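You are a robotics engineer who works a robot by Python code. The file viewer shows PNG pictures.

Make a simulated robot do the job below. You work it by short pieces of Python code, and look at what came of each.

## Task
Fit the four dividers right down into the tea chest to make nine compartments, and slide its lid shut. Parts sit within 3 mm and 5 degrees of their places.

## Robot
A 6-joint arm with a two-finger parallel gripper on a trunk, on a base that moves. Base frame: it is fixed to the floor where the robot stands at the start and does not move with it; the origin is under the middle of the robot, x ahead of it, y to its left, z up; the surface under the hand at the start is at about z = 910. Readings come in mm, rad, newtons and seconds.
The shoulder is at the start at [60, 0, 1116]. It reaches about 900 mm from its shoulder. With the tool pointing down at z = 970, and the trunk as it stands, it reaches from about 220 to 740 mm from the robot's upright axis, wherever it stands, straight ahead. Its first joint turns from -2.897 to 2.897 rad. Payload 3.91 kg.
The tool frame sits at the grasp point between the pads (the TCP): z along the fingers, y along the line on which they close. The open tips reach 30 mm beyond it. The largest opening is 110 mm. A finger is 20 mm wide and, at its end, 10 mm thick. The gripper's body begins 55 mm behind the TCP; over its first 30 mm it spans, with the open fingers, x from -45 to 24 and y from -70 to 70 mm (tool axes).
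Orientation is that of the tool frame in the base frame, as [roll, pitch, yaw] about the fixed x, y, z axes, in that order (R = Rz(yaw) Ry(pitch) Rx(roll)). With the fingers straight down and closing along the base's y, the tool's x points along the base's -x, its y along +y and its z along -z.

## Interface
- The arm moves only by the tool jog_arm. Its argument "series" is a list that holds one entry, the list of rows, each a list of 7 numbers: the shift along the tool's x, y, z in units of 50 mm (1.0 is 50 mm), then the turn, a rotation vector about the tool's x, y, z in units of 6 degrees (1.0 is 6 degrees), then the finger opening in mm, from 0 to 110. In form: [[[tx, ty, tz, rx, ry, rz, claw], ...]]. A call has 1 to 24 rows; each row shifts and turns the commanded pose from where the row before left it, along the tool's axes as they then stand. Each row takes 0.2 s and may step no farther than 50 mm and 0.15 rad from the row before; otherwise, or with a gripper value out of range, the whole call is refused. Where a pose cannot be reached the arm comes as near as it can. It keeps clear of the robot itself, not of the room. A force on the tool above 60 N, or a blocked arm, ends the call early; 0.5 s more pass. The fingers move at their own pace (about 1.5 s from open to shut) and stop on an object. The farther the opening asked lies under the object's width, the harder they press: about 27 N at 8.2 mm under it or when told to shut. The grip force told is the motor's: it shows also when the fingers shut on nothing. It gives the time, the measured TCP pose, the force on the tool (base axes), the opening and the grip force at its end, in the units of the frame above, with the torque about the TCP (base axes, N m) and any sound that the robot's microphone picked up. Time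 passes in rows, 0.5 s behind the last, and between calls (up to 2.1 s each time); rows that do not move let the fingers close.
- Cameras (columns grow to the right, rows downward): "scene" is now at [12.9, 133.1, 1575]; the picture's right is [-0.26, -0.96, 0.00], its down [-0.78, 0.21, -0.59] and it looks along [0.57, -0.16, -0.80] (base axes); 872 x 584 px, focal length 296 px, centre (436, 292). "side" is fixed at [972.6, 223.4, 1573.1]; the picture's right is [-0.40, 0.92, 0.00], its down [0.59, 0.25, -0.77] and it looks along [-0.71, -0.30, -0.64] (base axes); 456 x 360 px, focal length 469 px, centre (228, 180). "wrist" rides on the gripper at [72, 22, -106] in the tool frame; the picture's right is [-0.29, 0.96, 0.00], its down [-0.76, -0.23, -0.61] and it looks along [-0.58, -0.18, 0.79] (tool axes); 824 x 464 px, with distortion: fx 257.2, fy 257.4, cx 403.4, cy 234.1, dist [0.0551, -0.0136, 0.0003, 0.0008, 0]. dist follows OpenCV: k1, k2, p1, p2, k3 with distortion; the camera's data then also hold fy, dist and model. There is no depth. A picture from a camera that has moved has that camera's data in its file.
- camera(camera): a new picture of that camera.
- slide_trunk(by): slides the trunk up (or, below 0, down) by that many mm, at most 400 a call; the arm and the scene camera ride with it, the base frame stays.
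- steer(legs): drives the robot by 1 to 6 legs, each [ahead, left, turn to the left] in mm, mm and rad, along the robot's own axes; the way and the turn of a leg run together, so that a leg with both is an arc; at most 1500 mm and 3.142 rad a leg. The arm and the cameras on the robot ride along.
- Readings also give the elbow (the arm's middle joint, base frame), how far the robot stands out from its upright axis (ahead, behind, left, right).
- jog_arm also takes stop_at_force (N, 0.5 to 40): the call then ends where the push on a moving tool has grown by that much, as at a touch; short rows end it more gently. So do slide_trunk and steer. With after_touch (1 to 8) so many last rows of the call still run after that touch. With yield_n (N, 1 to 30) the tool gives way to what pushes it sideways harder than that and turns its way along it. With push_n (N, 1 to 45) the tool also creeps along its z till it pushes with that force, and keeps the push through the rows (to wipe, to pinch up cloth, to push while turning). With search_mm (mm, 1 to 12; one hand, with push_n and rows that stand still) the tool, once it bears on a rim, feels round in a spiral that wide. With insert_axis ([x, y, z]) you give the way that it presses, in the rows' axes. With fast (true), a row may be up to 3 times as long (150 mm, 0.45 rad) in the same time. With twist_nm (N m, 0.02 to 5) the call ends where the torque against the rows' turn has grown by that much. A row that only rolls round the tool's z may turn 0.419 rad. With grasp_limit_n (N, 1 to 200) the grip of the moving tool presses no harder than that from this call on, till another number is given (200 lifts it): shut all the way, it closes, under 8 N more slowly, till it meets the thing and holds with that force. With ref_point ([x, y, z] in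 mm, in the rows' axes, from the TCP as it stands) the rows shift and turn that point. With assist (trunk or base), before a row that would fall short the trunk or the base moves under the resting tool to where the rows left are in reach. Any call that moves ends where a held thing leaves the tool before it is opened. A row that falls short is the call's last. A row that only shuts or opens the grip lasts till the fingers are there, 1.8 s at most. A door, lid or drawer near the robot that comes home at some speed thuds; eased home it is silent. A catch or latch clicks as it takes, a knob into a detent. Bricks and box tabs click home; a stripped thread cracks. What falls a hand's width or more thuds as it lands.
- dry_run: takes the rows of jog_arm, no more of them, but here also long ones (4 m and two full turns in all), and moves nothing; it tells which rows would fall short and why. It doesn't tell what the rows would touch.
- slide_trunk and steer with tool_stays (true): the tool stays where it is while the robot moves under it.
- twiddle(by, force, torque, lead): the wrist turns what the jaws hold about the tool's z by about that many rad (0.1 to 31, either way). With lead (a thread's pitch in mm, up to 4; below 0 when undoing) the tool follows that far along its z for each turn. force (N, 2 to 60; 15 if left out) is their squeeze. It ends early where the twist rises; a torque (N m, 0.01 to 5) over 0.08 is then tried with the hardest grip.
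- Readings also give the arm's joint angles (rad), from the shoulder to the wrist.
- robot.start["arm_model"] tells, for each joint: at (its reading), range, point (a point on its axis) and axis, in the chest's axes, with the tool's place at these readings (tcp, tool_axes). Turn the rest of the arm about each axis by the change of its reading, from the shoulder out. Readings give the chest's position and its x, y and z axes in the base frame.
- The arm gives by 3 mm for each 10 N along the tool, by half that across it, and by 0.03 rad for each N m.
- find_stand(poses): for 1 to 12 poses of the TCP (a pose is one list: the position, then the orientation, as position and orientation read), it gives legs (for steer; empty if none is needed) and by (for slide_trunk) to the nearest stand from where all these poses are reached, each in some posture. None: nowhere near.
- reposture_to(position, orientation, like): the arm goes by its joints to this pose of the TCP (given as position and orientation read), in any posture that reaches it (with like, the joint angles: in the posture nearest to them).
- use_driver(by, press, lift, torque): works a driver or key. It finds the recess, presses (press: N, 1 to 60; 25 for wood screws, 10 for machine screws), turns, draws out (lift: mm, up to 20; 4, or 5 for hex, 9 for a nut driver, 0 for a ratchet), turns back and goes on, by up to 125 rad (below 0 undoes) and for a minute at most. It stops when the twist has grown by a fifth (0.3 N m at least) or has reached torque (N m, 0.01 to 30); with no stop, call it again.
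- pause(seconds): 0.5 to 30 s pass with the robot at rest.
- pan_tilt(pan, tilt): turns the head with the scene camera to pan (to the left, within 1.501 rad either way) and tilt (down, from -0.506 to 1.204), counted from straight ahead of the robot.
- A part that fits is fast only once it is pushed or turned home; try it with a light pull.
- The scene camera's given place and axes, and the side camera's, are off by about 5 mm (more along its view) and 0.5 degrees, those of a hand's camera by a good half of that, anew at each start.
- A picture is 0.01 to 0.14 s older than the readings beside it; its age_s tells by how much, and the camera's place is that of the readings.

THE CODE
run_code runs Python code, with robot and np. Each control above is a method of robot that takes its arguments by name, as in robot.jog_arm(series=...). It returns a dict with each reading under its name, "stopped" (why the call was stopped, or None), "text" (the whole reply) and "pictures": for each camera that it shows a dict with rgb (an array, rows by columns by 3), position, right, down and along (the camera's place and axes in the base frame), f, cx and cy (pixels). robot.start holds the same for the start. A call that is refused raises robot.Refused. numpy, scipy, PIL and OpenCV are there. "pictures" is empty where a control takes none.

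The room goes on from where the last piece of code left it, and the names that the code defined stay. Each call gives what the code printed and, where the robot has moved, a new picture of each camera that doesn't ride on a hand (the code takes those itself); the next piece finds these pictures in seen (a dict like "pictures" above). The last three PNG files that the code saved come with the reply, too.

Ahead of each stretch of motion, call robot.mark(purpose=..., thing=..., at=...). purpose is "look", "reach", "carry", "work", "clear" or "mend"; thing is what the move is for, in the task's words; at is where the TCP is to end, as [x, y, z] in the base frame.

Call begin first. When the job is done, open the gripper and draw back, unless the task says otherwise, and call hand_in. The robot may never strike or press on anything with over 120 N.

Request:
begin()

```text
The code runs in /workdir/runs/start0.
time_s: 0.0
position: [229.4, -244.8, 1212.8]
orientation: [3.14, 0.0, -3.139]
contact_force: [0.5, 0.1, 0.7]
ft_torque: [0.01, 0.04, 0.0]
finger_gap: 109.9
finger_force: 0.1
joint angles: [0.965, -0.009, 0.0, 1.679, 0.0, 1.471, -0.965]
elbow: [41.6, 27.6, 1476.7]
trunk travel left (down, up): [-556.0, 34.0]
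robot x, y, heading: [-0.1, -1.3, -0.003]
stands out: [296.0, 296.0, 296.0, 315.0]
chest position: [-0.5, 0.1, 1115.5]
chest axes: [[1.0, 0.0, 0.0001], [0.0, 1.0, -0.0001], [-0.0001, 0.0001, 1.0]]
head pan, tilt: [-0.267, 0.935]
at 0 s; pictures: scene, side
```

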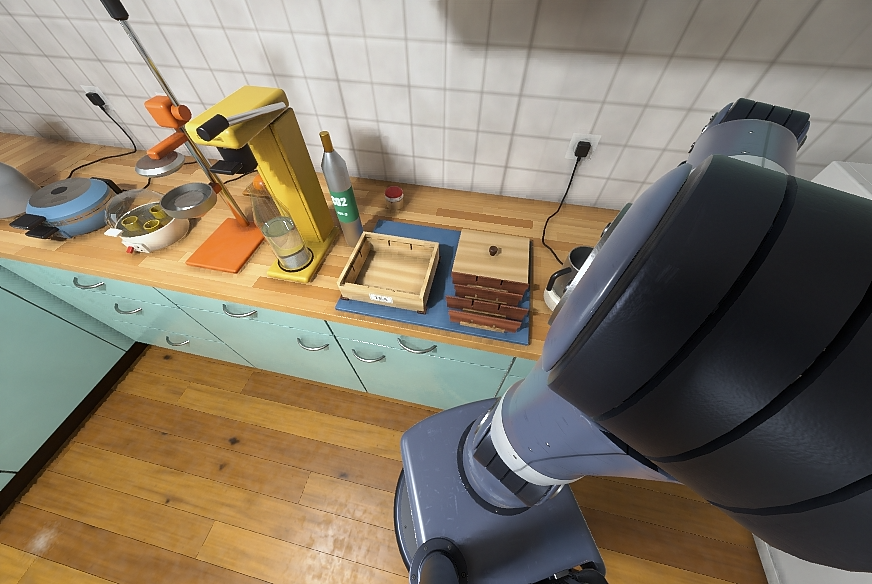

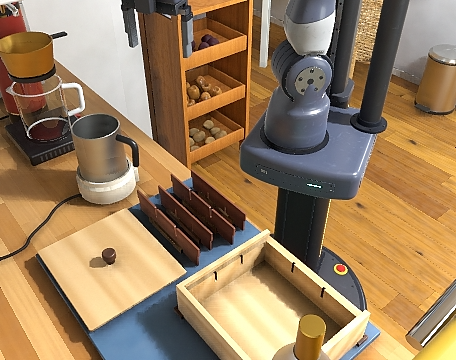

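```python
from PIL import Image
import cv2, json
print(robot.start.keys())
for k,p in robot.start['pictures'].items():
    print(k,{a:(b if a!='rgb' else b.shape) for a,b in p.items()})
print(robot.start['arm_model'])
def crop(p,box,s,name):
    im=Image.fromarray(p['rgb'] if isinstance(p,dict) else p).crop(box)
    im=im.resize((int(im.width*s),int(im.height*s)),Image.BICUBIC); im.save(name)
P0=robot.start['pictures']
crop(P0['scene'],(320,200,560,360),5,'a.png')
crop(P0['side'],(20,150,400,360),3.5,'b.png')
w=robot.camera(camera='wrist')
print(w['text'])
pw=w['pictures']['wrist']
print({a:(b if a!='rgb' else b.shape) for a,b in pw.items()})
Image.fromarray(pw['rgb']).save('c.png')
```

```text
dict_keys(['stopped', 'text', 'time_s', 'position', 'orientation', 'contact_force', 'ft_torque', 'finger_gap', 'finger_force', 'joint angles', 'elbow', 'trunk travel left (down, up)', 'robot x, y, heading', 'stands out', 'chest position', 'chest axes', 'head pan, tilt', 'pictures', 'arm_model'])
scene {'position': array([  12.9,  133.1, 1575. ]), 'right': array([-2.631e-01, -9.648e-01,  1.000e-04]), 'down': array([-0.7766,  0.2117, -0.5934]), 'along': array([ 0.5724, -0.1562, -0.8049]), 'f': 296.0, 'cx': 436.0, 'cy': 292.0, 'age_s': 0.024, 'rgb': (584, 872, 3)}
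wrist {'position': array([ 155.3, -222.6, 1317.8]), 'right': array([ 0.2913,  0.9567, -0.0016]), 'down': array([ 0.7602, -0.2305,  0.6074]), 'along': array([ 0.5806, -0.1782, -0.7945]), 'f': 257.2, 'cx': 403.4, 'cy': 234.1, 'fy': 257.4, 'dist': array([ 0.0551, -0.0136,  0.0003,  0.0008,  0.    ]), 'model': 'radial', 'age_s': 0.038, 'rgb': (464, 824, 3)}
side {'position': array([ 972.6,  223.4, 1573.1]), 'right': array([-0.3963,  0.9181,  0.    ]), 'down': array([ 0.587 ,  0.2533, -0.7689]), 'along': array([-0.706 , -0.3047, -0.6393]), 'f': 468.9, 'cx': 228.0, 'cy': 180.0, 'age_s': 0.086, 'rgb': (360, 456, 3)}
{'at': [0.96587, -0.0089, 0.0, 1.67901, -0.00017, 1.47149, -0.96587], 'range': [[-2.86234, 2.86234], [-1.46608, 2.05949], [0.0, 0.0], [0.03491, 2.6529], [-2.86234, 2.86234], [-2.00713, 2.00713], [-3.00197, 3.00197]], 'point': [[60.1, -0.1, -165.5], [60.1, -0.1, 0.2], [59.5, 0.7, 109.4], [41.2, 27.2, 363.9], [100.3, -58.4, 323.4], [229.6, -245.4, 300.7], [229.6, -245.4, 230.7]], 'axis': [[-0.0001, 0.0001, -1.0], [0.8226, 0.5686, 0.0], [0.0, 0.0, 0.0], [0.8226, 0.5686, 0.0], [0.5658, -0.8185, -0.0993], [0.8226, 0.5686, -0.0001], [-0.0001, 0.0, -1.0]], 'slides': [False, False, False, False, False, False, False], 'tcp': [229.6, -245.4, 95.7], 'tool_axes': [[-1.0, 0.0, 0.0001], [0.0, 1.0, 0.0], [-0.0001, 0.0, -1.0]]}
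taken
{'position': array([ 155.3, -222.6, 1317.8]), 'right': array([ 0.2913,  0.9567, -0.0016]), 'down': array([ 0.7602, -0.2305,  0.6074]), 'along': array([ 0.5806, -0.1782, -0.7945]), 'f': 257.2, 'cx': 403.4, 'cy': 234.1, 'fy': 257.4, 'dist': array([ 0.0551, -0.0136,  0.0003,  0.0008,  0.    ]), 'model': 'radial', 'age_s': 0.038, 'rgb': (464, 824, 3)}
at 0 s; pictures: a.png, b.png, c.png
```

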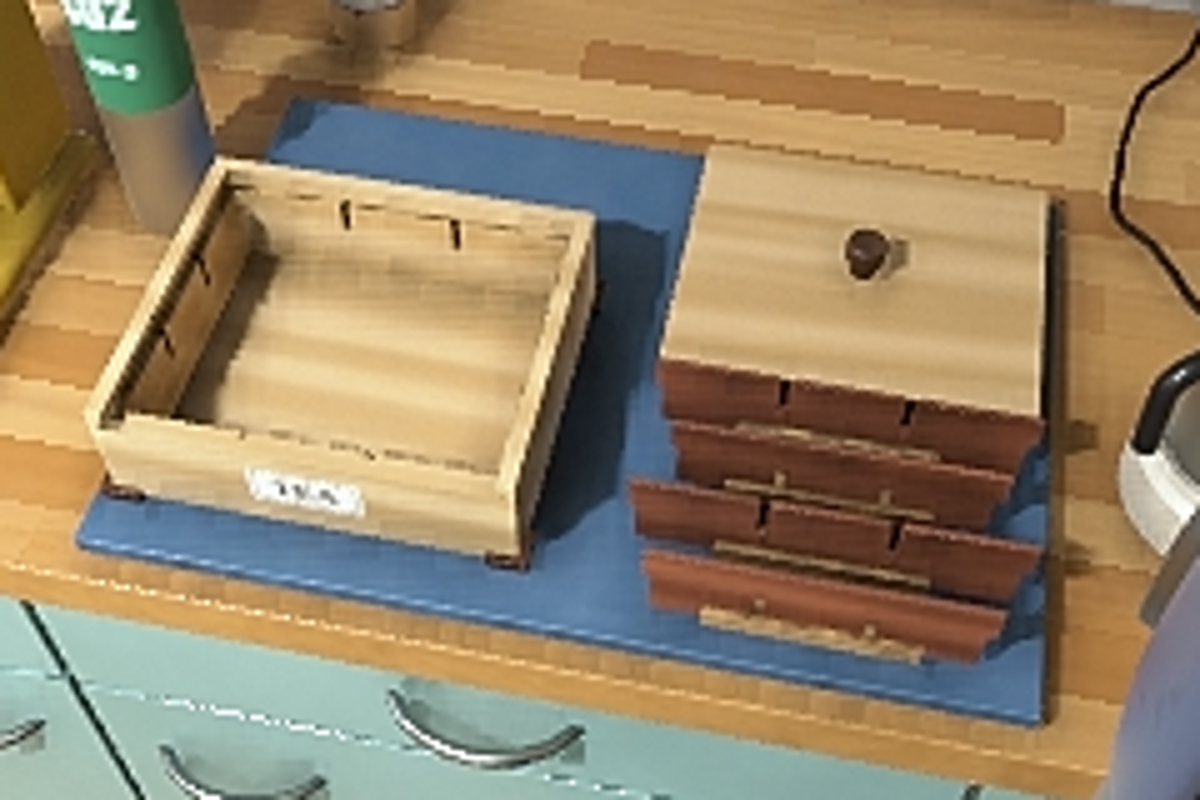

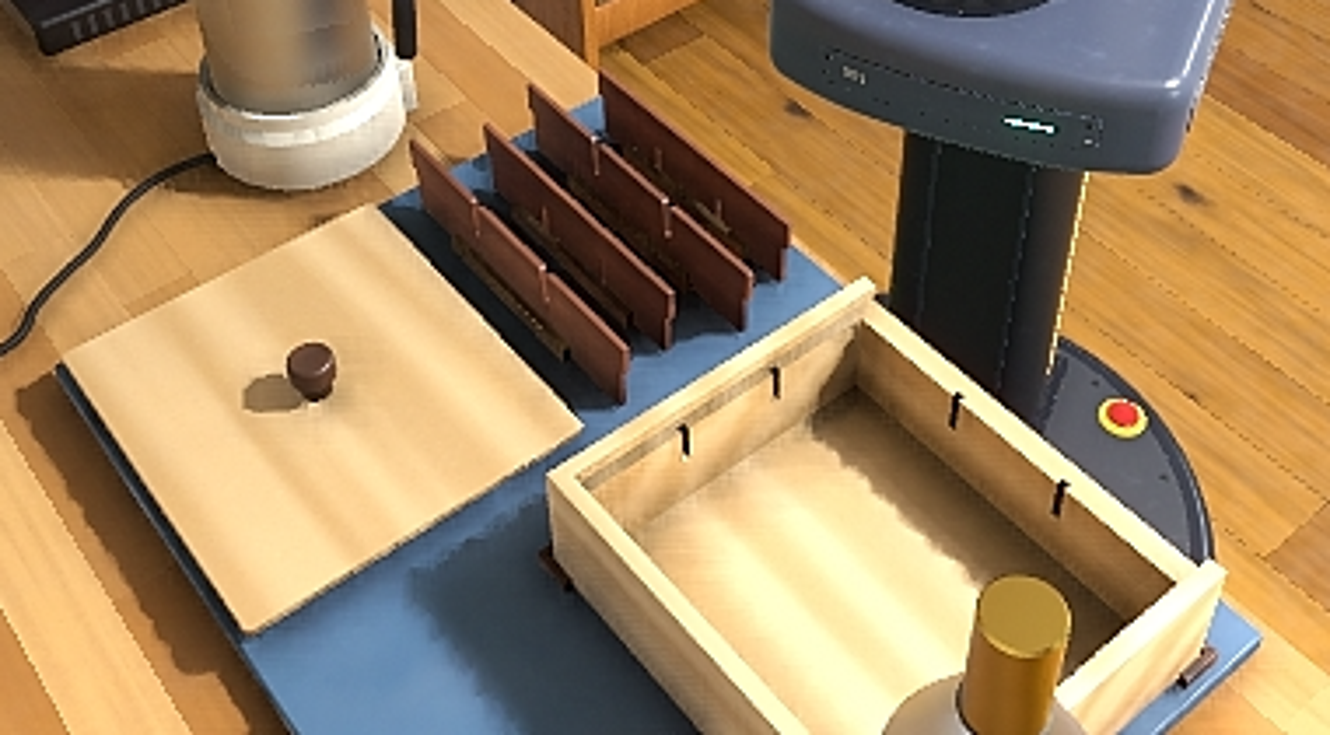

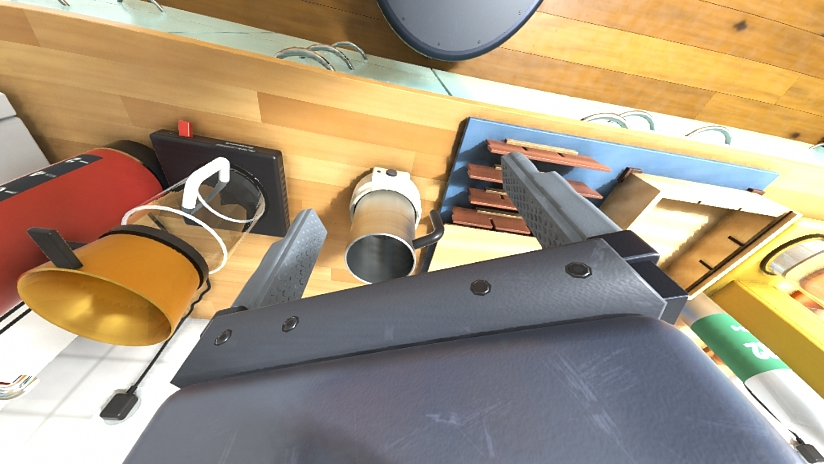

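```python
from scipy.spatial.transform import Rotation as Rot
def ray(p,u,v):
    if 'dist' in p:
        K=np.array([[p['f'],0,p['cx']],[0,p['fy'],p['cy']],[0,0,1]])
        x,y=cv2.undistortPointsIter(np.array([[[u,v]]],float),K,np.array(p['dist']),None,None,(3,50,1e-9))[0,0]
    else:
        x=(u-p['cx'])/p['f']; y=(v-p['cy'])/p['f']
    d=np.array(p['right'])*x+np.array(p['down'])*y+np.array(p['along'])
    return np.array(p['position'],float),d/np.linalg.norm(d)
def onz(p,u,v,z):
    o,d=ray(p,u,v); return o+d*(z-o[2])/d[2]
def tri(obs):
    A=np.zeros((3,3));b=np.zeros(3);rs=[ray(*o) for o in obs]
    for o,d in rs:
        M=np.eye(3)-np.outer(d,d);A+=M;b+=M@o
    X=np.linalg.solve(A,b)
    return X,[round(float(np.linalg.norm(np.cross(X-o,d))),1) for o,d in rs]
def proj(p,X):
    X=np.atleast_2d(X)-p['position']
    x=X@p['right']/(X@p['along']); y=X@p['down']/(X@p['along'])
    if 'dist' in p:
        k1,k2,p1,p2,k3=p['dist']; r2=x*x+y*y; s=1+k1*r2+k2*r2*r2+k3*r2**3
        x,y=x*s+2*p1*x*y+p2*(r2+2*x*x), y*s+p1*(r2+2*y*y)+2*p2*x*y
    return np.stack([p['cx']+p['f']*x,p['cy']+p.get('fy',p['f'])*y],-1)
np.set_printoptions(precision=1,suppress=True)
S=P0['scene'];D=P0['side']
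sa=lambda u,v:(S,320+u/5-.5,200+v/5-.5)
sb=lambda u,v:(D,20+u/3.5-.5,150+v/3.5-.5)
pts={'chest back right top':((594,214),(549,473)),
'chest front right top':((516,492),(865,280)),
'chest front left top':((87,413),(1225,570)),
'lid BL':((710,146),(246,633)),
'lid BR':((1049,192),(62,357)),
'knob top':((866,245),(311,357)),
'd4 L':((657,357),(628,345)),'d4 R':((1045,420),(412,140)),
'd3 L':((670,422),(673,290)),'d3 R':((1013,478),(487,124)),
'd2 L':((628,481),(752,272)),'d2 R':((1040,548),(531,85)),
'd1 L':((641,549),(787,224)),'d1 R':((1008,611),(602,73)),
'd4 slotL':((785,379),(545,270)),'d4 slotR':((910,399),(476,203)),
'd2 slotL':((765,501),(668,203)),'d2 slotR':((897,522),(597,141)),
'mat FL':((77,541),(1262,635)),
}
for k,(a,b) in pts.items():
    print(k,*tri([sa(*a),sb(*b)]))
crop(S,(330,220,450,320),10,'a.png')
crop(D,(165,220,385,360),6,'b.png')
crop(pw,(440,100,824,320),3.5,'c.png')
```

```text
chest back right top [591.4 -29.4 991.8] [2.2, 2.2]
chest front right top [421.9  56.8 987. ] [1.9, 1.9]
chest front left top [523.9 252.6 990.6] [0.6, 0.6]
lid BL [ 684.8 -132.7  937.7] [1.5, 1.5]
lid BR [ 588.8 -319.2  937.2] [3.8, 3.8]
knob top [ 555.6 -183.   961.7] [1.7, 1.7]
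d4 L [496.5 -38.  973.9] [2.1, 2.1]
d4 R [ 404.2 -218.7  971.5] [3.0, 3.0]
d3 L [453.8 -32.9 973.1] [1.2, 1.2]
d3 R [ 375.  -187.3  971. ] [2.9, 2.9]
d2 L [424.7  -1.8 971.3] [1.2, 1.2]
d2 R [ 333.3 -182.   970.4] [3.1, 3.1]
d1 L [384.6   2.4 970.9] [0.2, 0.2]
d1 R [ 305.1 -151.1  969.2] [4.4, 4.4]
d4 slotL [465.8 -99.9 972. ] [1.6, 1.6]
d4 slotR [ 435.8 -158.   971.9] [1.8, 1.8]
d2 slotL [394.8 -63.6 971.4] [1.6, 1.6]
d2 slotR [ 365.2 -121.4  972.2] [1.9, 1.9]
mat FL [498.2 277.8 921.4] [0.4, 0.4]
at 0 s; pictures: a.png, b.png, c.png
```

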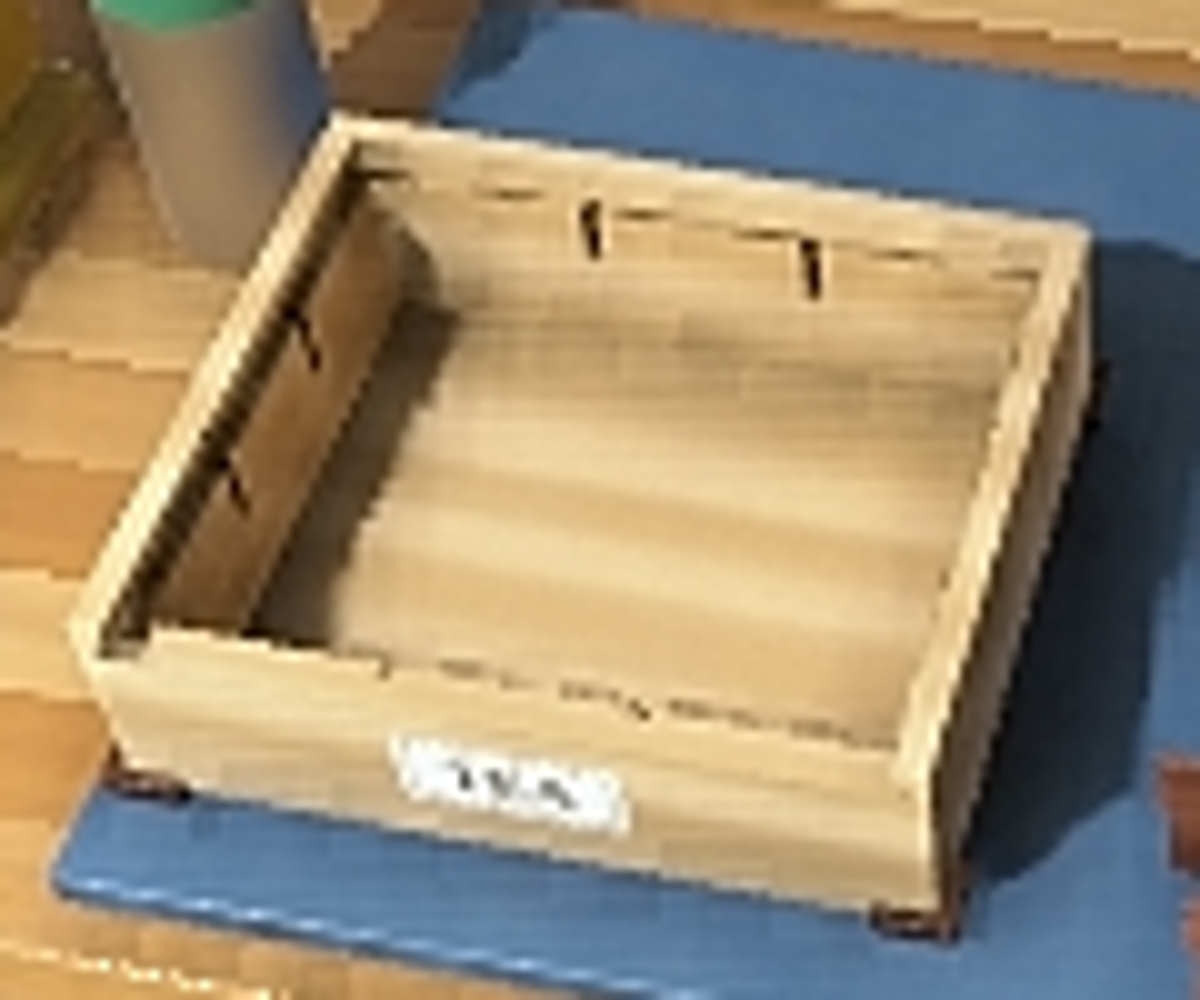

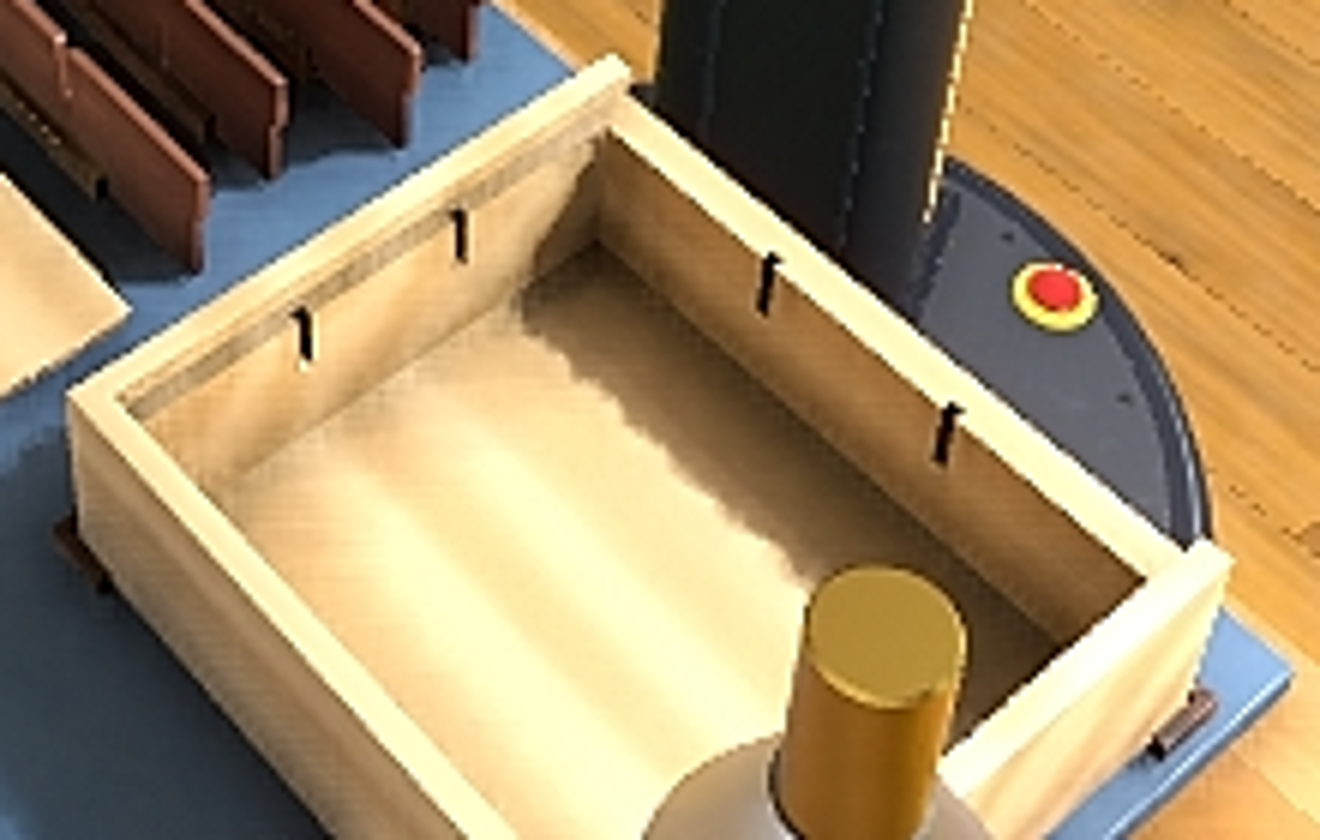

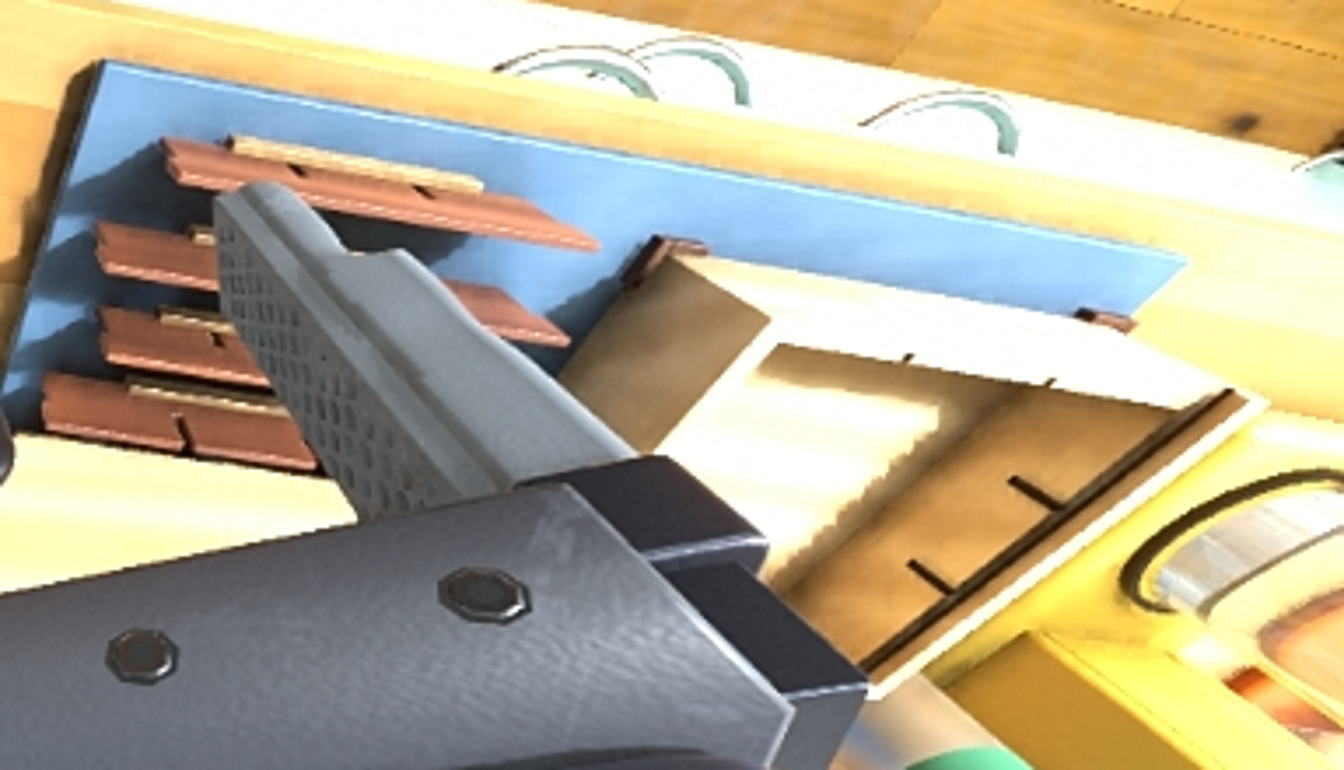

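```python
th=np.radians(-27.2)
A=np.array([np.cos(th),np.sin(th),0]);B=np.array([-np.sin(th),np.cos(th),0]);Z=np.array([0,0,1.])
W=np.stack([A,B,Z],1)
ab=lambda X:np.array(X)@W
for k,(a,b) in pts.items(): print(k,ab(tri([sa(*a),sb(*b)])[0]))
for k,o in {'bottle cap':[(S,324,133),(D,312,325)],'frother rim':[(pw,380,256),(D,95,126)],'frother handle':[(pw,440,232),(D,135,143)]}.items():
    X,e=tri(o);print(k,X,ab(X),e)
def Rdown(psi):  # tool x heading psi (rad), z down
    x=np.array([np.cos(psi),np.sin(psi),0]);z=np.array([0,0,-1.]);return np.stack([x,np.cross(z,x),z],1)
def pose(r): return np.array(r['position'],float),Rot.from_euler('xyz',r['orientation']).as_matrix()
cmd={'p':np.array([229.5,-245.3,1211.8]),'R':Rdown(np.pi),'g':110.}
def rows_from(poses,p0=None,R0=None):
    p=cmd['p'] if p0 is None else p0;R=cmd['R'] if R0 is None else R0;rows=[]
    for q,Q,g in poses:
        t=R.T@(q-p)/50; rv=Rot.from_matrix(R.T@Q).as_rotvec()/np.radians(6)
        rows.append([*map(float,t),*map(float,rv),float(g)]);p,R=q,Q
    return rows
def path(via,R1=None,g=None,step=40,rstep=0.13,n=None,rnd=25,rspan=(0,1)):
    P=[cmd['p']]+[np.array(v,float) for v in via];R0=cmd['R'];R1=R0 if R1 is None else R1;g=cmd['g'] if g is None else g
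    Q=[P[0]]
    for i in range(1,len(P)-1):
        u=P[i]-P[i-1];v=P[i+1]-P[i];r=min(rnd,np.linalg.norm(u)/2,np.linalg.norm(v)/2)
        a=P[i]-u/np.linalg.norm(u)*r;c=P[i]+v/np.linalg.norm(v)*r
        for t in np.linspace(0,1,12):Q.append((1-t)**2*a+2*t*(1-t)*P[i]+t*t*c)
    Q.append(P[-1]);Q=np.array(Q);L=np.r_[0,np.cumsum(np.linalg.norm(np.diff(Q,axis=0),axis=1))]
    rv=Rot.from_matrix(R0.T@R1).as_rotvec();ang=np.linalg.norm(rv)/(rspan[1]-rspan[0])
    def prof(n):
        w=np.array([min(1,(i+1)/3,(n-i)/3) for i in range(n)]);return w/w.sum()
    if n is None:
        n=2
        while n<24 and (prof(n).max()*L[-1]>step or prof(n).max()*ang>rstep):n+=1
    out=[]
    for s in np.cumsum(prof(n)):
        q=np.array([np.interp(s*L[-1],L,Q[:,k]) for k in range(3)]) if L[-1]>0 else Q[-1]
        sr=np.clip((s-rspan[0])/(rspan[1]-rspan[0]),0,1)
        out.append((q,R0@Rot.from_rotvec(rv*sr).as_matrix(),g))
    return out
log=[];shots=[]
def show(r):
    p,R=pose(r)
    print('t',r['time_s'],'stopped',r['stopped'],'| ab',ab(p),'cmd',ab(cmd['p']),'rot err(deg,ab)',np.round(np.degrees(ab(Rot.from_matrix(R@cmd['R'].T).as_rotvec())),2).tolist(),
      '| F',ab(r['contact_force']),'T',np.round(ab(r['ft_torque']),2).tolist(),'gap',r['finger_gap'],r['finger_force'])
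def run(poses,**kw):
    r=robot.jog_arm(series=[rows_from(poses)],**kw)
    cmd['p'],cmd['R'],cmd['g']=poses[-1]
    log.append((r,dict(cmd)));show(r);return r
def shot(name='c.png',s=1.6):
    w=robot.camera(camera='wrist');p=w['pictures']['wrist'];p['cmd']=dict(cmd);p['read']=log[-1][0] if log else robot.start
    shots.append(p);crop(p,(0,0,824,464),s,name);return p
pw['cmd']=dict(cmd);pw['read']=robot.start;shots.append(pw)
Rp=Rdown(th-np.pi/2); Rs=Rdown(th+np.pi)
print(Rp.round(2))
ps=path([W@[440,90,1150],W@[459,91.7,975]],Rp,26)
print(len(ps));print(robot.dry_run(series=[rows_from(ps)])['text'])
ps=[(W@[470,354,1050],Rp,26),(W@[470,354,975],Rp,26),(W@[445,387,975],Rs,26),(W@[578,91,985],Rs,26),(W@[245,354,1020],Rs,26)]
print(robot.dry_run(series=[rows_from(ps)])['text'])
```

```text
chest back right top [539.4 244.2 991.8]
chest front right top [349.3 243.4 987. ]
chest front left top [350.5 464.1 990.6]
lid BL [669.8 195.  937.7]
lid BR [669.6 -14.8 937.2]
knob top [577.8  91.2 961.7]
d4 L [459.  193.1 973.9]
d4 R [459.5  -9.8 971.5]
d3 L [418.6 178.2 973.1]
d3 R [419.1   4.8 971. ]
d2 L [378.6 192.5 971.3]
d2 R [379.7  -9.5 970.4]
d1 L [340.9 177.9 970.9]
d1 R [340.4   5.1 969.2]
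d4 slotL [460.  124.1 972. ]
d4 slotR [459.9  58.7 971.9]
d2 slotL [380.2 123.9 971.4]
d2 slotR [380.3  59.  972.2]
mat FL [316.2 474.8 921.4]
bottle cap [ 750.4  198.9 1245.7] [ 576.5  519.9 1245.7] [1.4, 1.4]
frother rim [ 365.5 -320.5 1066.9] [ 471.6 -118.  1066.9] [1.7, 1.7]
frother handle [ 362.2 -236.  1048.9] [ 430.   -44.3 1048.9] [0.2, 0.2]
[[-0.5 -0.9  0. ]
 [-0.9  0.5  0. ]
 [ 0.   0.  -1. ]]
13
every row is in reach
every row is in reach
at 0 s; pictures: scene, side
```

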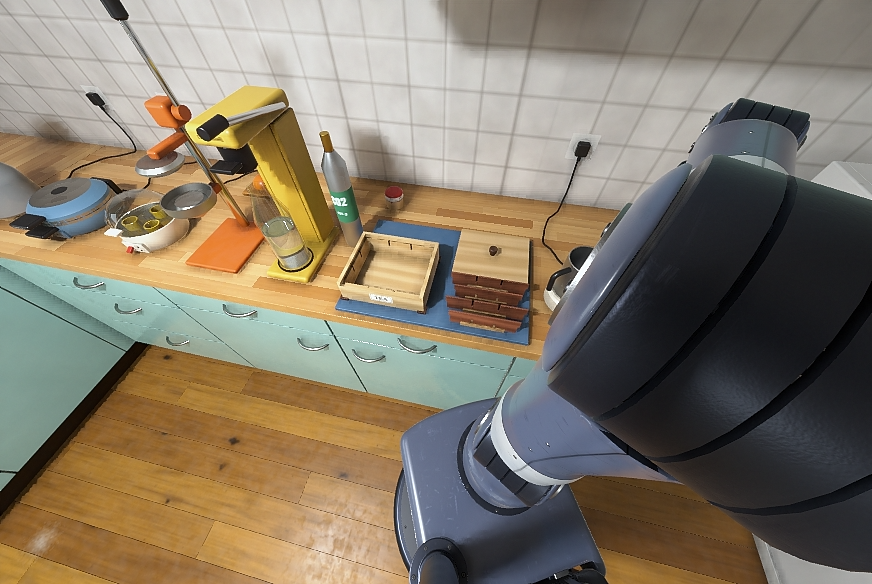

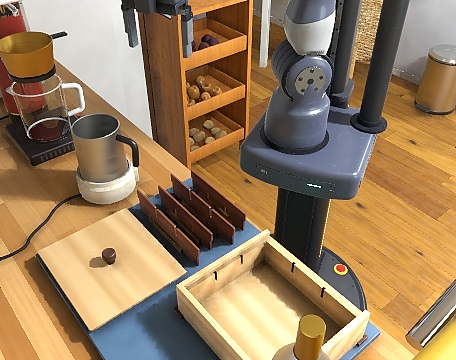

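```python
robot.mark(purpose='reach',thing='first long divider',at=(W@[459.5,91.7,975]).tolist())
r=run(path([W@[455,91.7,1150]],Rp,24))
print(r['text'])
p1=shot()
print(p1['position'],ab(p1['position']))
```

```text
t 2.8 stopped None | ab [ 453.6   91.9 1149. ] cmd [ 455.    91.7 1150. ] rot err(deg,ab) [0.06, 0.21, -0.03] | F [-1.2 -0.7  0.6] T [0.02, 0.0, -0.01] gap 23.8 0.0
time_s: 2.8
position: [445.5, -125.6, 1149.0]
orientation: [3.138, 0.001, -2.046]
contact_force: [-1.4, -0.1, 0.6]
ft_torque: [0.02, -0.01, -0.01]
finger_gap: 23.8
finger_force: 0.0
joint angles: [0.318, 0.33, 0.0, 1.501, 0.002, 1.314, -1.414]
elbow: [143.3, -28.1, 1471.7]
joints allow a turn about the tool's z of: [4.363, -1.571]
trunk travel left (down, up): [-556.0, 34.0]
robot x, y, heading: [-0.1, -1.3, -0.003]
stands out: [507.0, 296.0, 296.0, 296.0]
chest position: [0.9, -0.4, 1115.5]
chest axes: [[1.0, 0.0, -0.0005], [0.0, 1.0, -0.0002], [0.0005, 0.0002, 1.0]]
head pan, tilt: [-0.267, 0.935]
[ 394.2 -180.1 1256.8] [ 432.9   20.  1256.8]
at 3 s; pictures: scene, side, c.png
```

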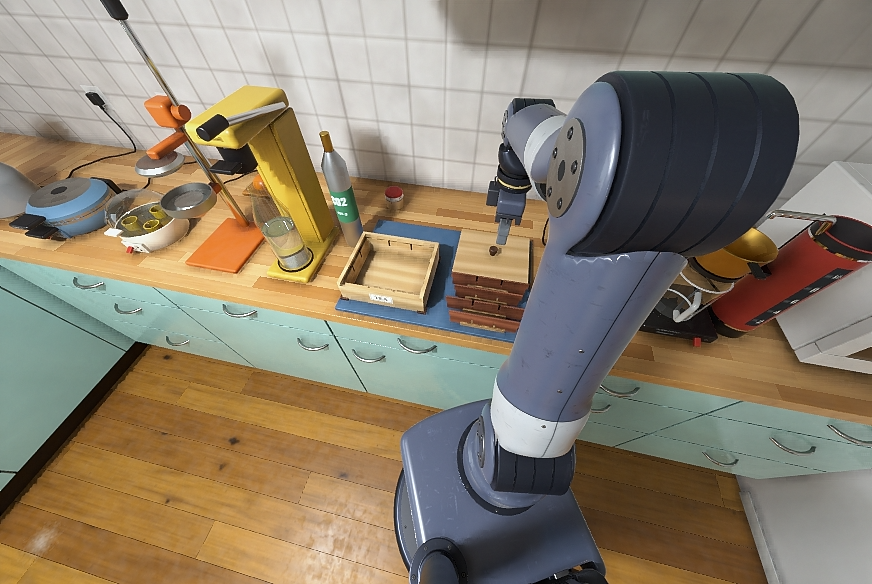

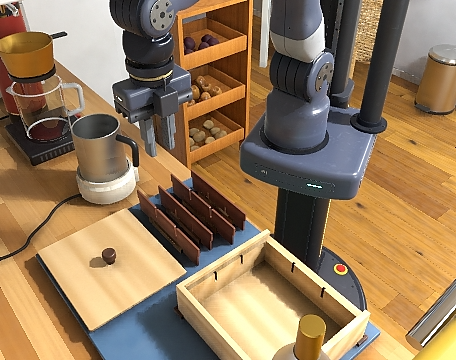

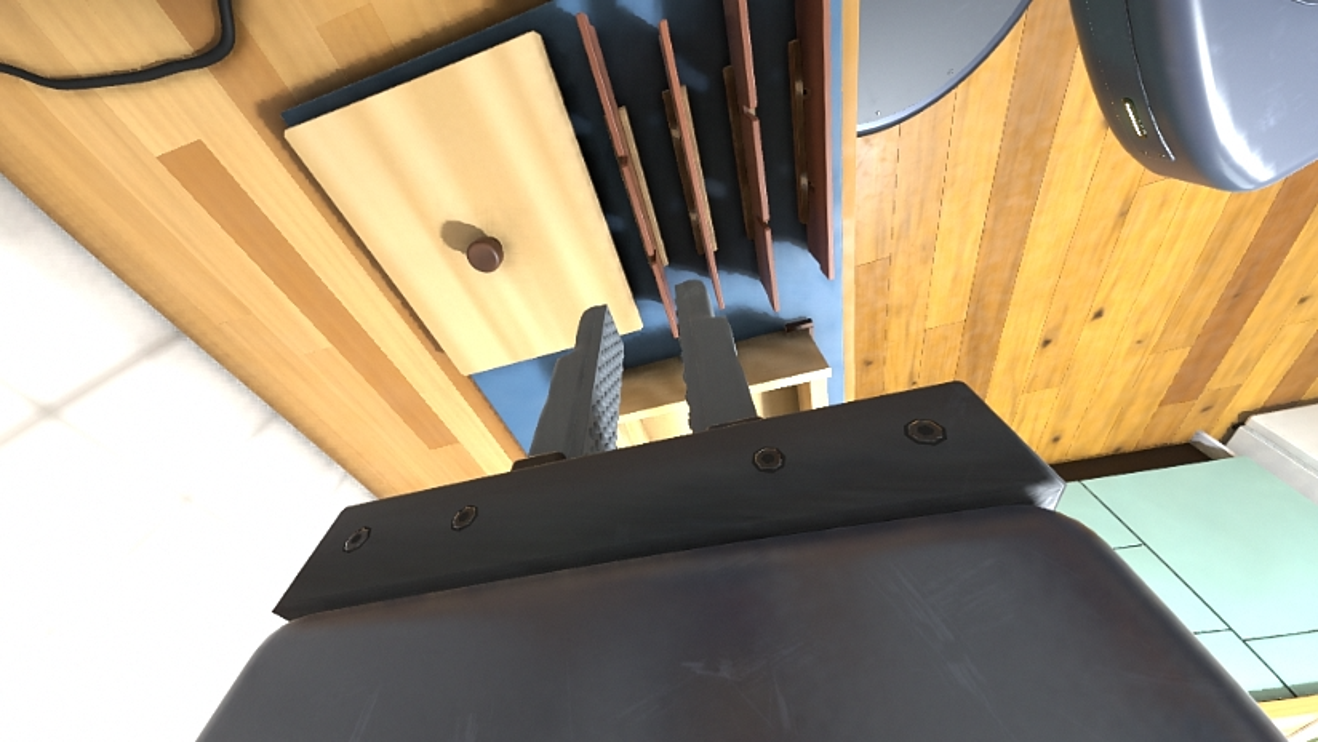

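```python
def avgshot(n=6,cam='wrist'):
    ps=[robot.camera(camera=cam)['pictures'][cam] for i in range(n)]
    p=dict(ps[-1]);p['f32']=np.mean([q['rgb'].astype(np.float32) for q in ps],0);p['rgb']=p['f32'].round().astype(np.uint8)
    p['noise']=float(np.std(ps[0]['rgb'].astype(float)-ps[1]['rgb']))
    return p
def shot(name='c.png',s=1.6):
    p=avgshot();p['cmd']=dict(cmd);p['read']=log[-1][0]
    shots.append(p);crop(p,(0,0,824,464),s,name);return p
shots.pop();p1=shot();print(p1['noise'],p1['position'])
from PIL import ImageDraw
def gcrop(p,box,s,name,gamma=1.0,marks=None,lines=None,tick=10):
    a=(255*(p.get('f32',p['rgb'].astype(np.float32))/255)**gamma).astype(np.uint8)
    im=Image.fromarray(a).crop(box);im=im.resize((int(im.width*s),int(im.height*s)),Image.BICUBIC);d=ImageDraw.Draw(im)
    T=lambda u,v:((u+.5-box[0])*s,(v+.5-box[1])*s)
    for u in range(-(-box[0]//tick)*tick,box[2],tick):
        x=T(u,0)[0];d.line([x,0,x,8],fill=(0,255,0));d.text((x+2,8),str(u),fill=(0,255,0))
    for v in range(-(-box[1]//tick)*tick,box[3],tick):
        y=T(0,v)[1];d.line([0,y,8,y],fill=(0,255,0));d.text((10,y-5),str(v),fill=(0,255,0))
    if marks is not None:
        for u,v in marks:
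            x,y=T(u,v);d.ellipse([x-2,y-2,x+2,y+2],outline=(0,255,255))
    for L in (lines or []):
        d.line([T(*q) for q in L],fill=(0,255,255))
    im.save(name)
gcrop(p1,(340,0,540,130),7,'a.png',0.7)
gcrop(p1,(360,130,560,290),7,'b.png',0.7)
for p in shots:
    q,Q=pose(p['read']);C=np.stack([p['right'],p['down'],p['along']],1)
    print(Q.T@(p['position']-q),p['cmd']['R'].T@(p['position']-p['cmd']['p']));print((Q.T@C).round(4).tolist(),(p['cmd']['R'].T@C).round(4).tolist())
```

```text
3.736349668671111 [ 394.2 -180.1 1256.8]
[  74.    22.6 -105. ] [  74.2   22.7 -106. ]
[[-0.2938, -0.7596, -0.5801], [0.9559, -0.2315, -0.181], [0.0031, -0.6078, 0.7942]] [[-0.2913, -0.7602, -0.5806], [0.9567, -0.2305, -0.1782], [0.0016, -0.6074, 0.7945]]
[  71.8   21.1 -107.8] [  71.7   22.1 -106.8]
[[-0.2901, -0.7608, -0.5807], [0.957, -0.2301, -0.1766], [0.0007, -0.6069, 0.7948]] [[-0.2906, -0.7601, -0.5814], [0.9568, -0.2326, -0.174], [-0.003, -0.6068, 0.7948]]
at 3 s; pictures: c.png, a.png, b.png
```

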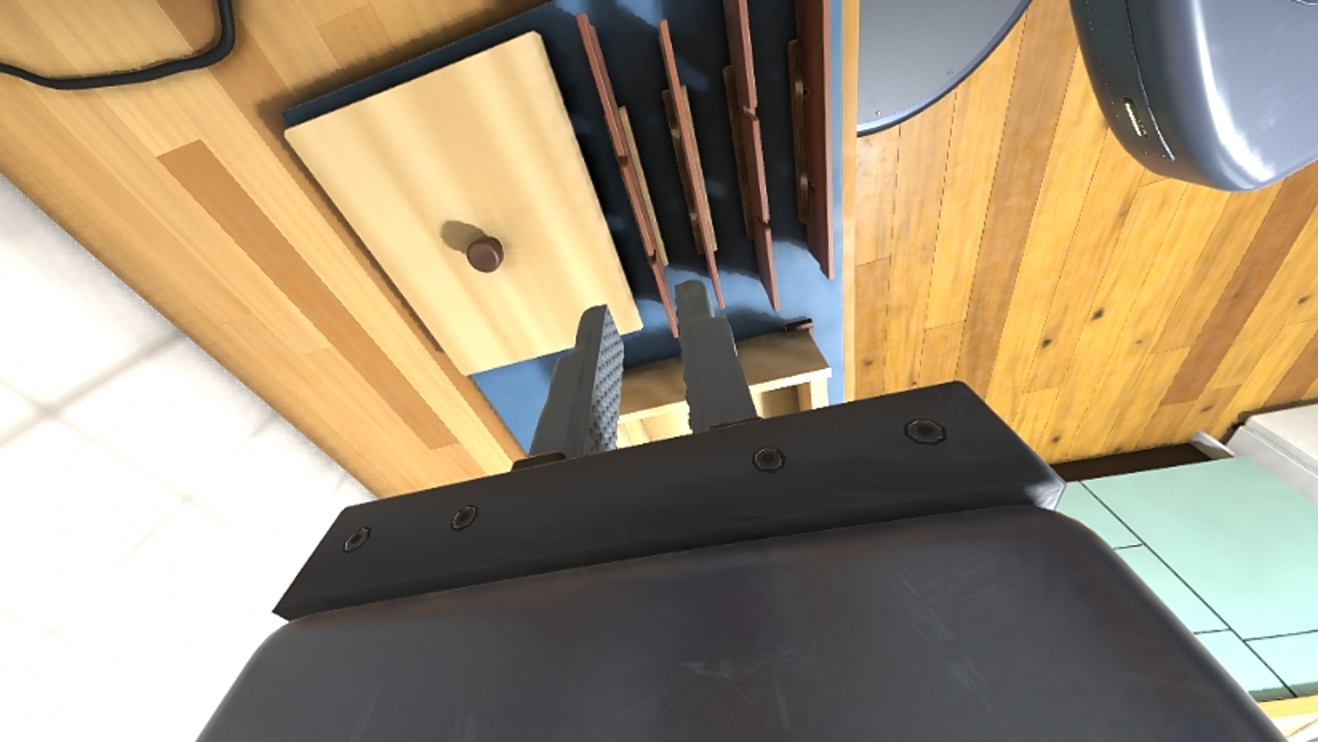

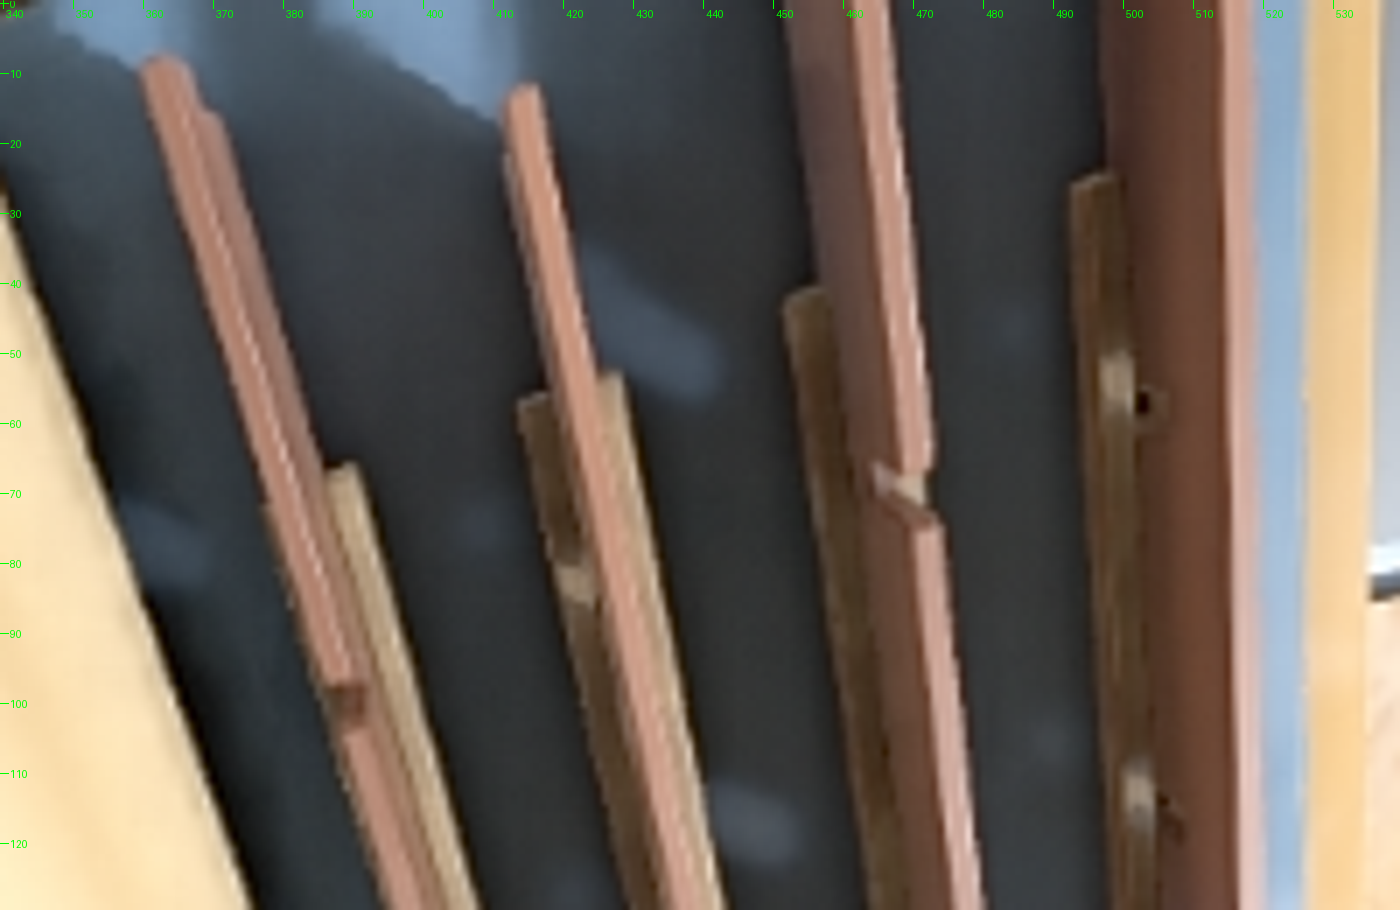

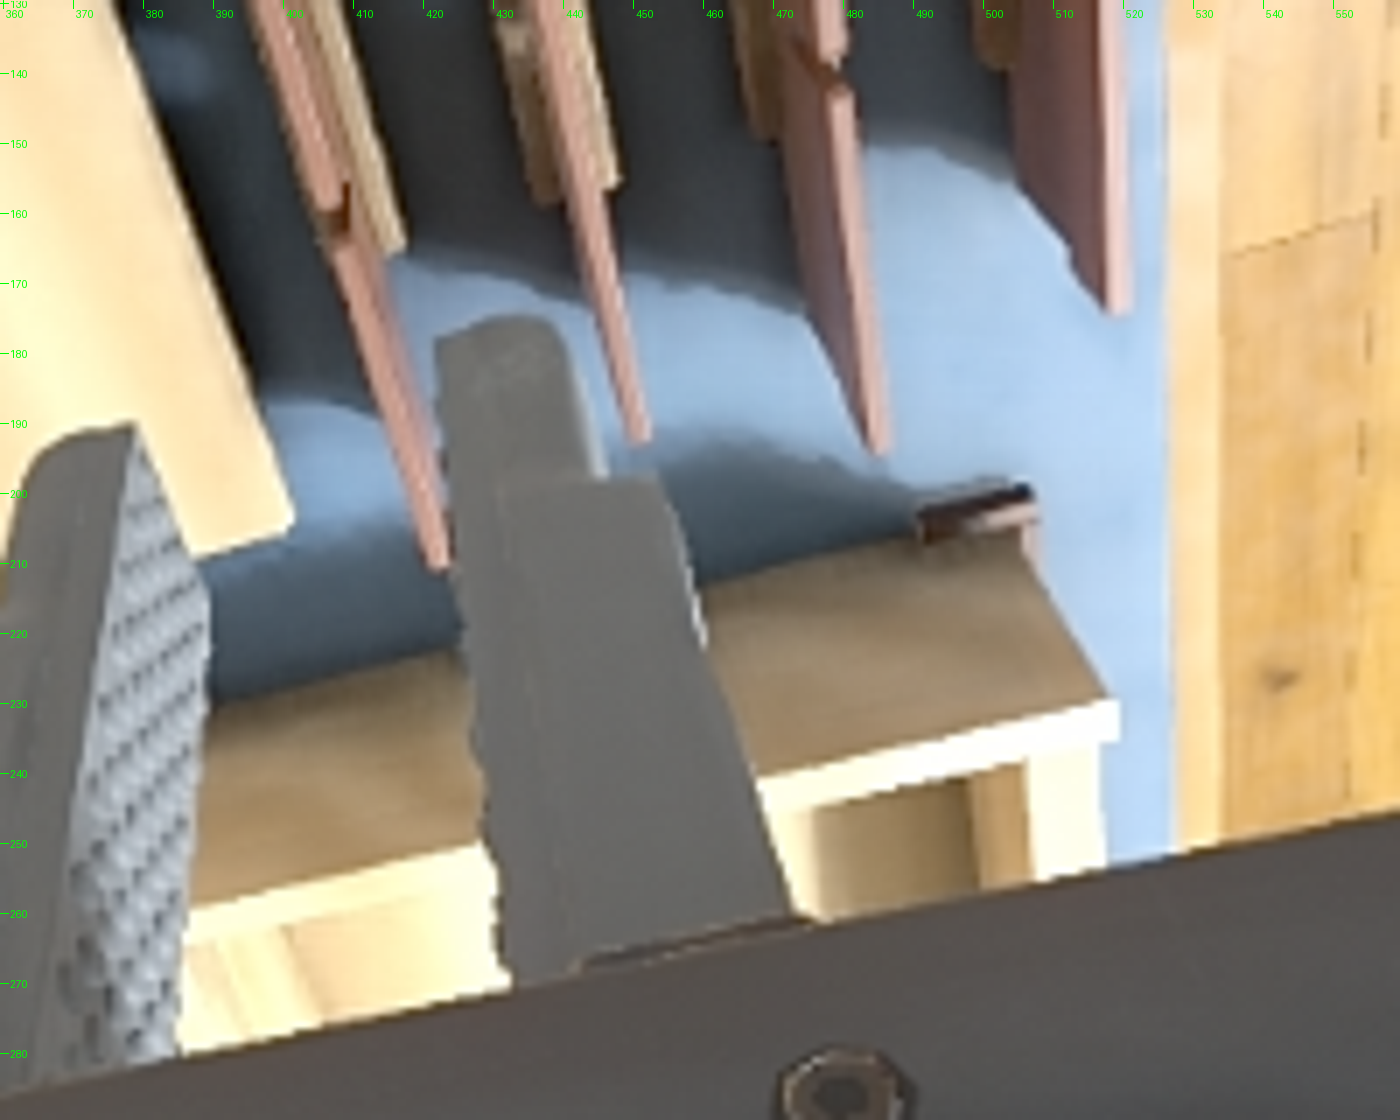

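```python
f1={'d4 R':(362,8),'d4 L':(422,211),'d3 R':(413.7,11.8),'d3 L':(451,192.7),'d2 L':(484.8,194.5),'d1 L':(519.2,174.2),
'd4 slotR':(387.8,100.7),'d4 slotL':(407.3,162),'d2 slotR':(471.2,70.8),'d2 slotL':(479.2,140.2)}
for k,uv in f1.items():
    X,e=tri([(p1,*uv),sa(*pts[k][0]),sb(*pts[k][1])])
    print(k,ab(onz(p1,*uv,971)),ab(onz(p1,*uv,968)),ab(X),e)
# tool-frame camera
Ct=np.array([[-0.2915,-0.7602,-0.5806],[0.9566,-0.2310,-0.1780],[0.001,-0.6073,0.7945]]);u_,s_,vt=np.linalg.svd(Ct);Ct=u_@vt
def toolcam(pos=(72,22,-106),C=None):
    C=Ct if C is None else C
    p={k:pw[k] for k in ['f','fy','cx','cy','dist']};p.update(position=np.array(pos,float),right=C[:,0],down=C[:,1],along=C[:,2]);return p
tc=toolcam()
def onpl(p,u,v,n,c):
    o,d=ray(p,u,v);n=np.array(n,float);return o+d*(c-o@n)/(d@n)
for uv in [(379,189.7),(421.6,178.3),(389.5,215)]: print(uv,onz(tc,*uv,30),onpl(tc,*uv,[1,0,0],10),onpl(tc,*uv,[0,1,0],-11.9))
for uv in [(369,250),(368,265),(387,255),(384,279),(428,240),(432,270)]: print(uv,onpl(tc,*uv,[1,0,0],10),onpl(tc,*uv,[1,0,0],-10))
gcrop(p1,(310,160,490,310),7,'b.png',0.6)
```

```text
d4 R [460.3  -4.1 971. ] [460.6  -4.4 968. ] [459.8  -7.2 972.7] [3.2, 4.7, 1.9]
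d4 L [461.2 199.8 971. ] [461.5 201.7 968. ] [459.7 194.6 975.7] [2.2, 3.2, 1.9]
d3 R [420.3  10.4 971. ] [420.2  10.3 968. ] [419.7   7.3 972.1] [3.1, 4.6, 1.9]
d3 L [420.2 184.5 971. ] [420.1 186.2 968. ] [419.4 179.8 974.8] [2.4, 2.8, 0.8]
d2 L [380.6 199.4 971. ] [380.1 201.3 968. ] [379.8 194.6 973.4] [3.2, 3.5, 0.7]
d1 L [339.7 184.2 971. ] [338.7 185.9 968. ] [341.  179.7 973.3] [2.7, 2.5, 1.3]
d4 slotR [462.   65.3 971. ] [462.3  65.8 968. ] [460.6  61.5 973.8] [3.5, 4.1, 1.0]
d4 slotL [461.  130.8 971. ] [461.3 132.  968. ] [460.2 126.4 974.2] [3.0, 3.5, 1.0]
d2 slotR [380.  65. 971.] [379.4  65.5 968. ] [380.5  61.4 974. ] [3.1, 3.8, 1.1]
d2 slotL [379.7 130.6 971. ] [379.2 131.7 968. ] [380.4 126.2 973.7] [3.1, 3.6, 1.2]
(379, 189.7) [  8.1 -12.6  30. ] [ 10.  -11.6  26. ] [  9.4 -11.9  27.2]
(421.6, 178.3) [ 7.8 13.1 30. ] [10.  13.4 25.4] [-172.8  -11.9  412.9]
(389.5, 215) [-10.4 -12.4  30. ] [10.  -3.9 -3.6] [ -9.1 -11.9  28. ]
(369, 250) [ 10.  -11.7 -26.3] [-10.  -22.6  -0.6]
(368, 265) [ 10.  -11.1 -35.2] [-10.  -21.8 -12.3]
(387, 255) [ 10.   -3.6 -31.9] [-10.  -11.9  -8. ]
(384, 279) [ 10.   -4.  -44.2] [-10.  -12.4 -24.3]
(428, 240) [ 10.   12.9 -28.7] [-10.   10.   -3.7]
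(432, 270) [ 10.   13.  -44.8] [-10.   10.1 -25. ]
at 3 s; pictures: b.png
```

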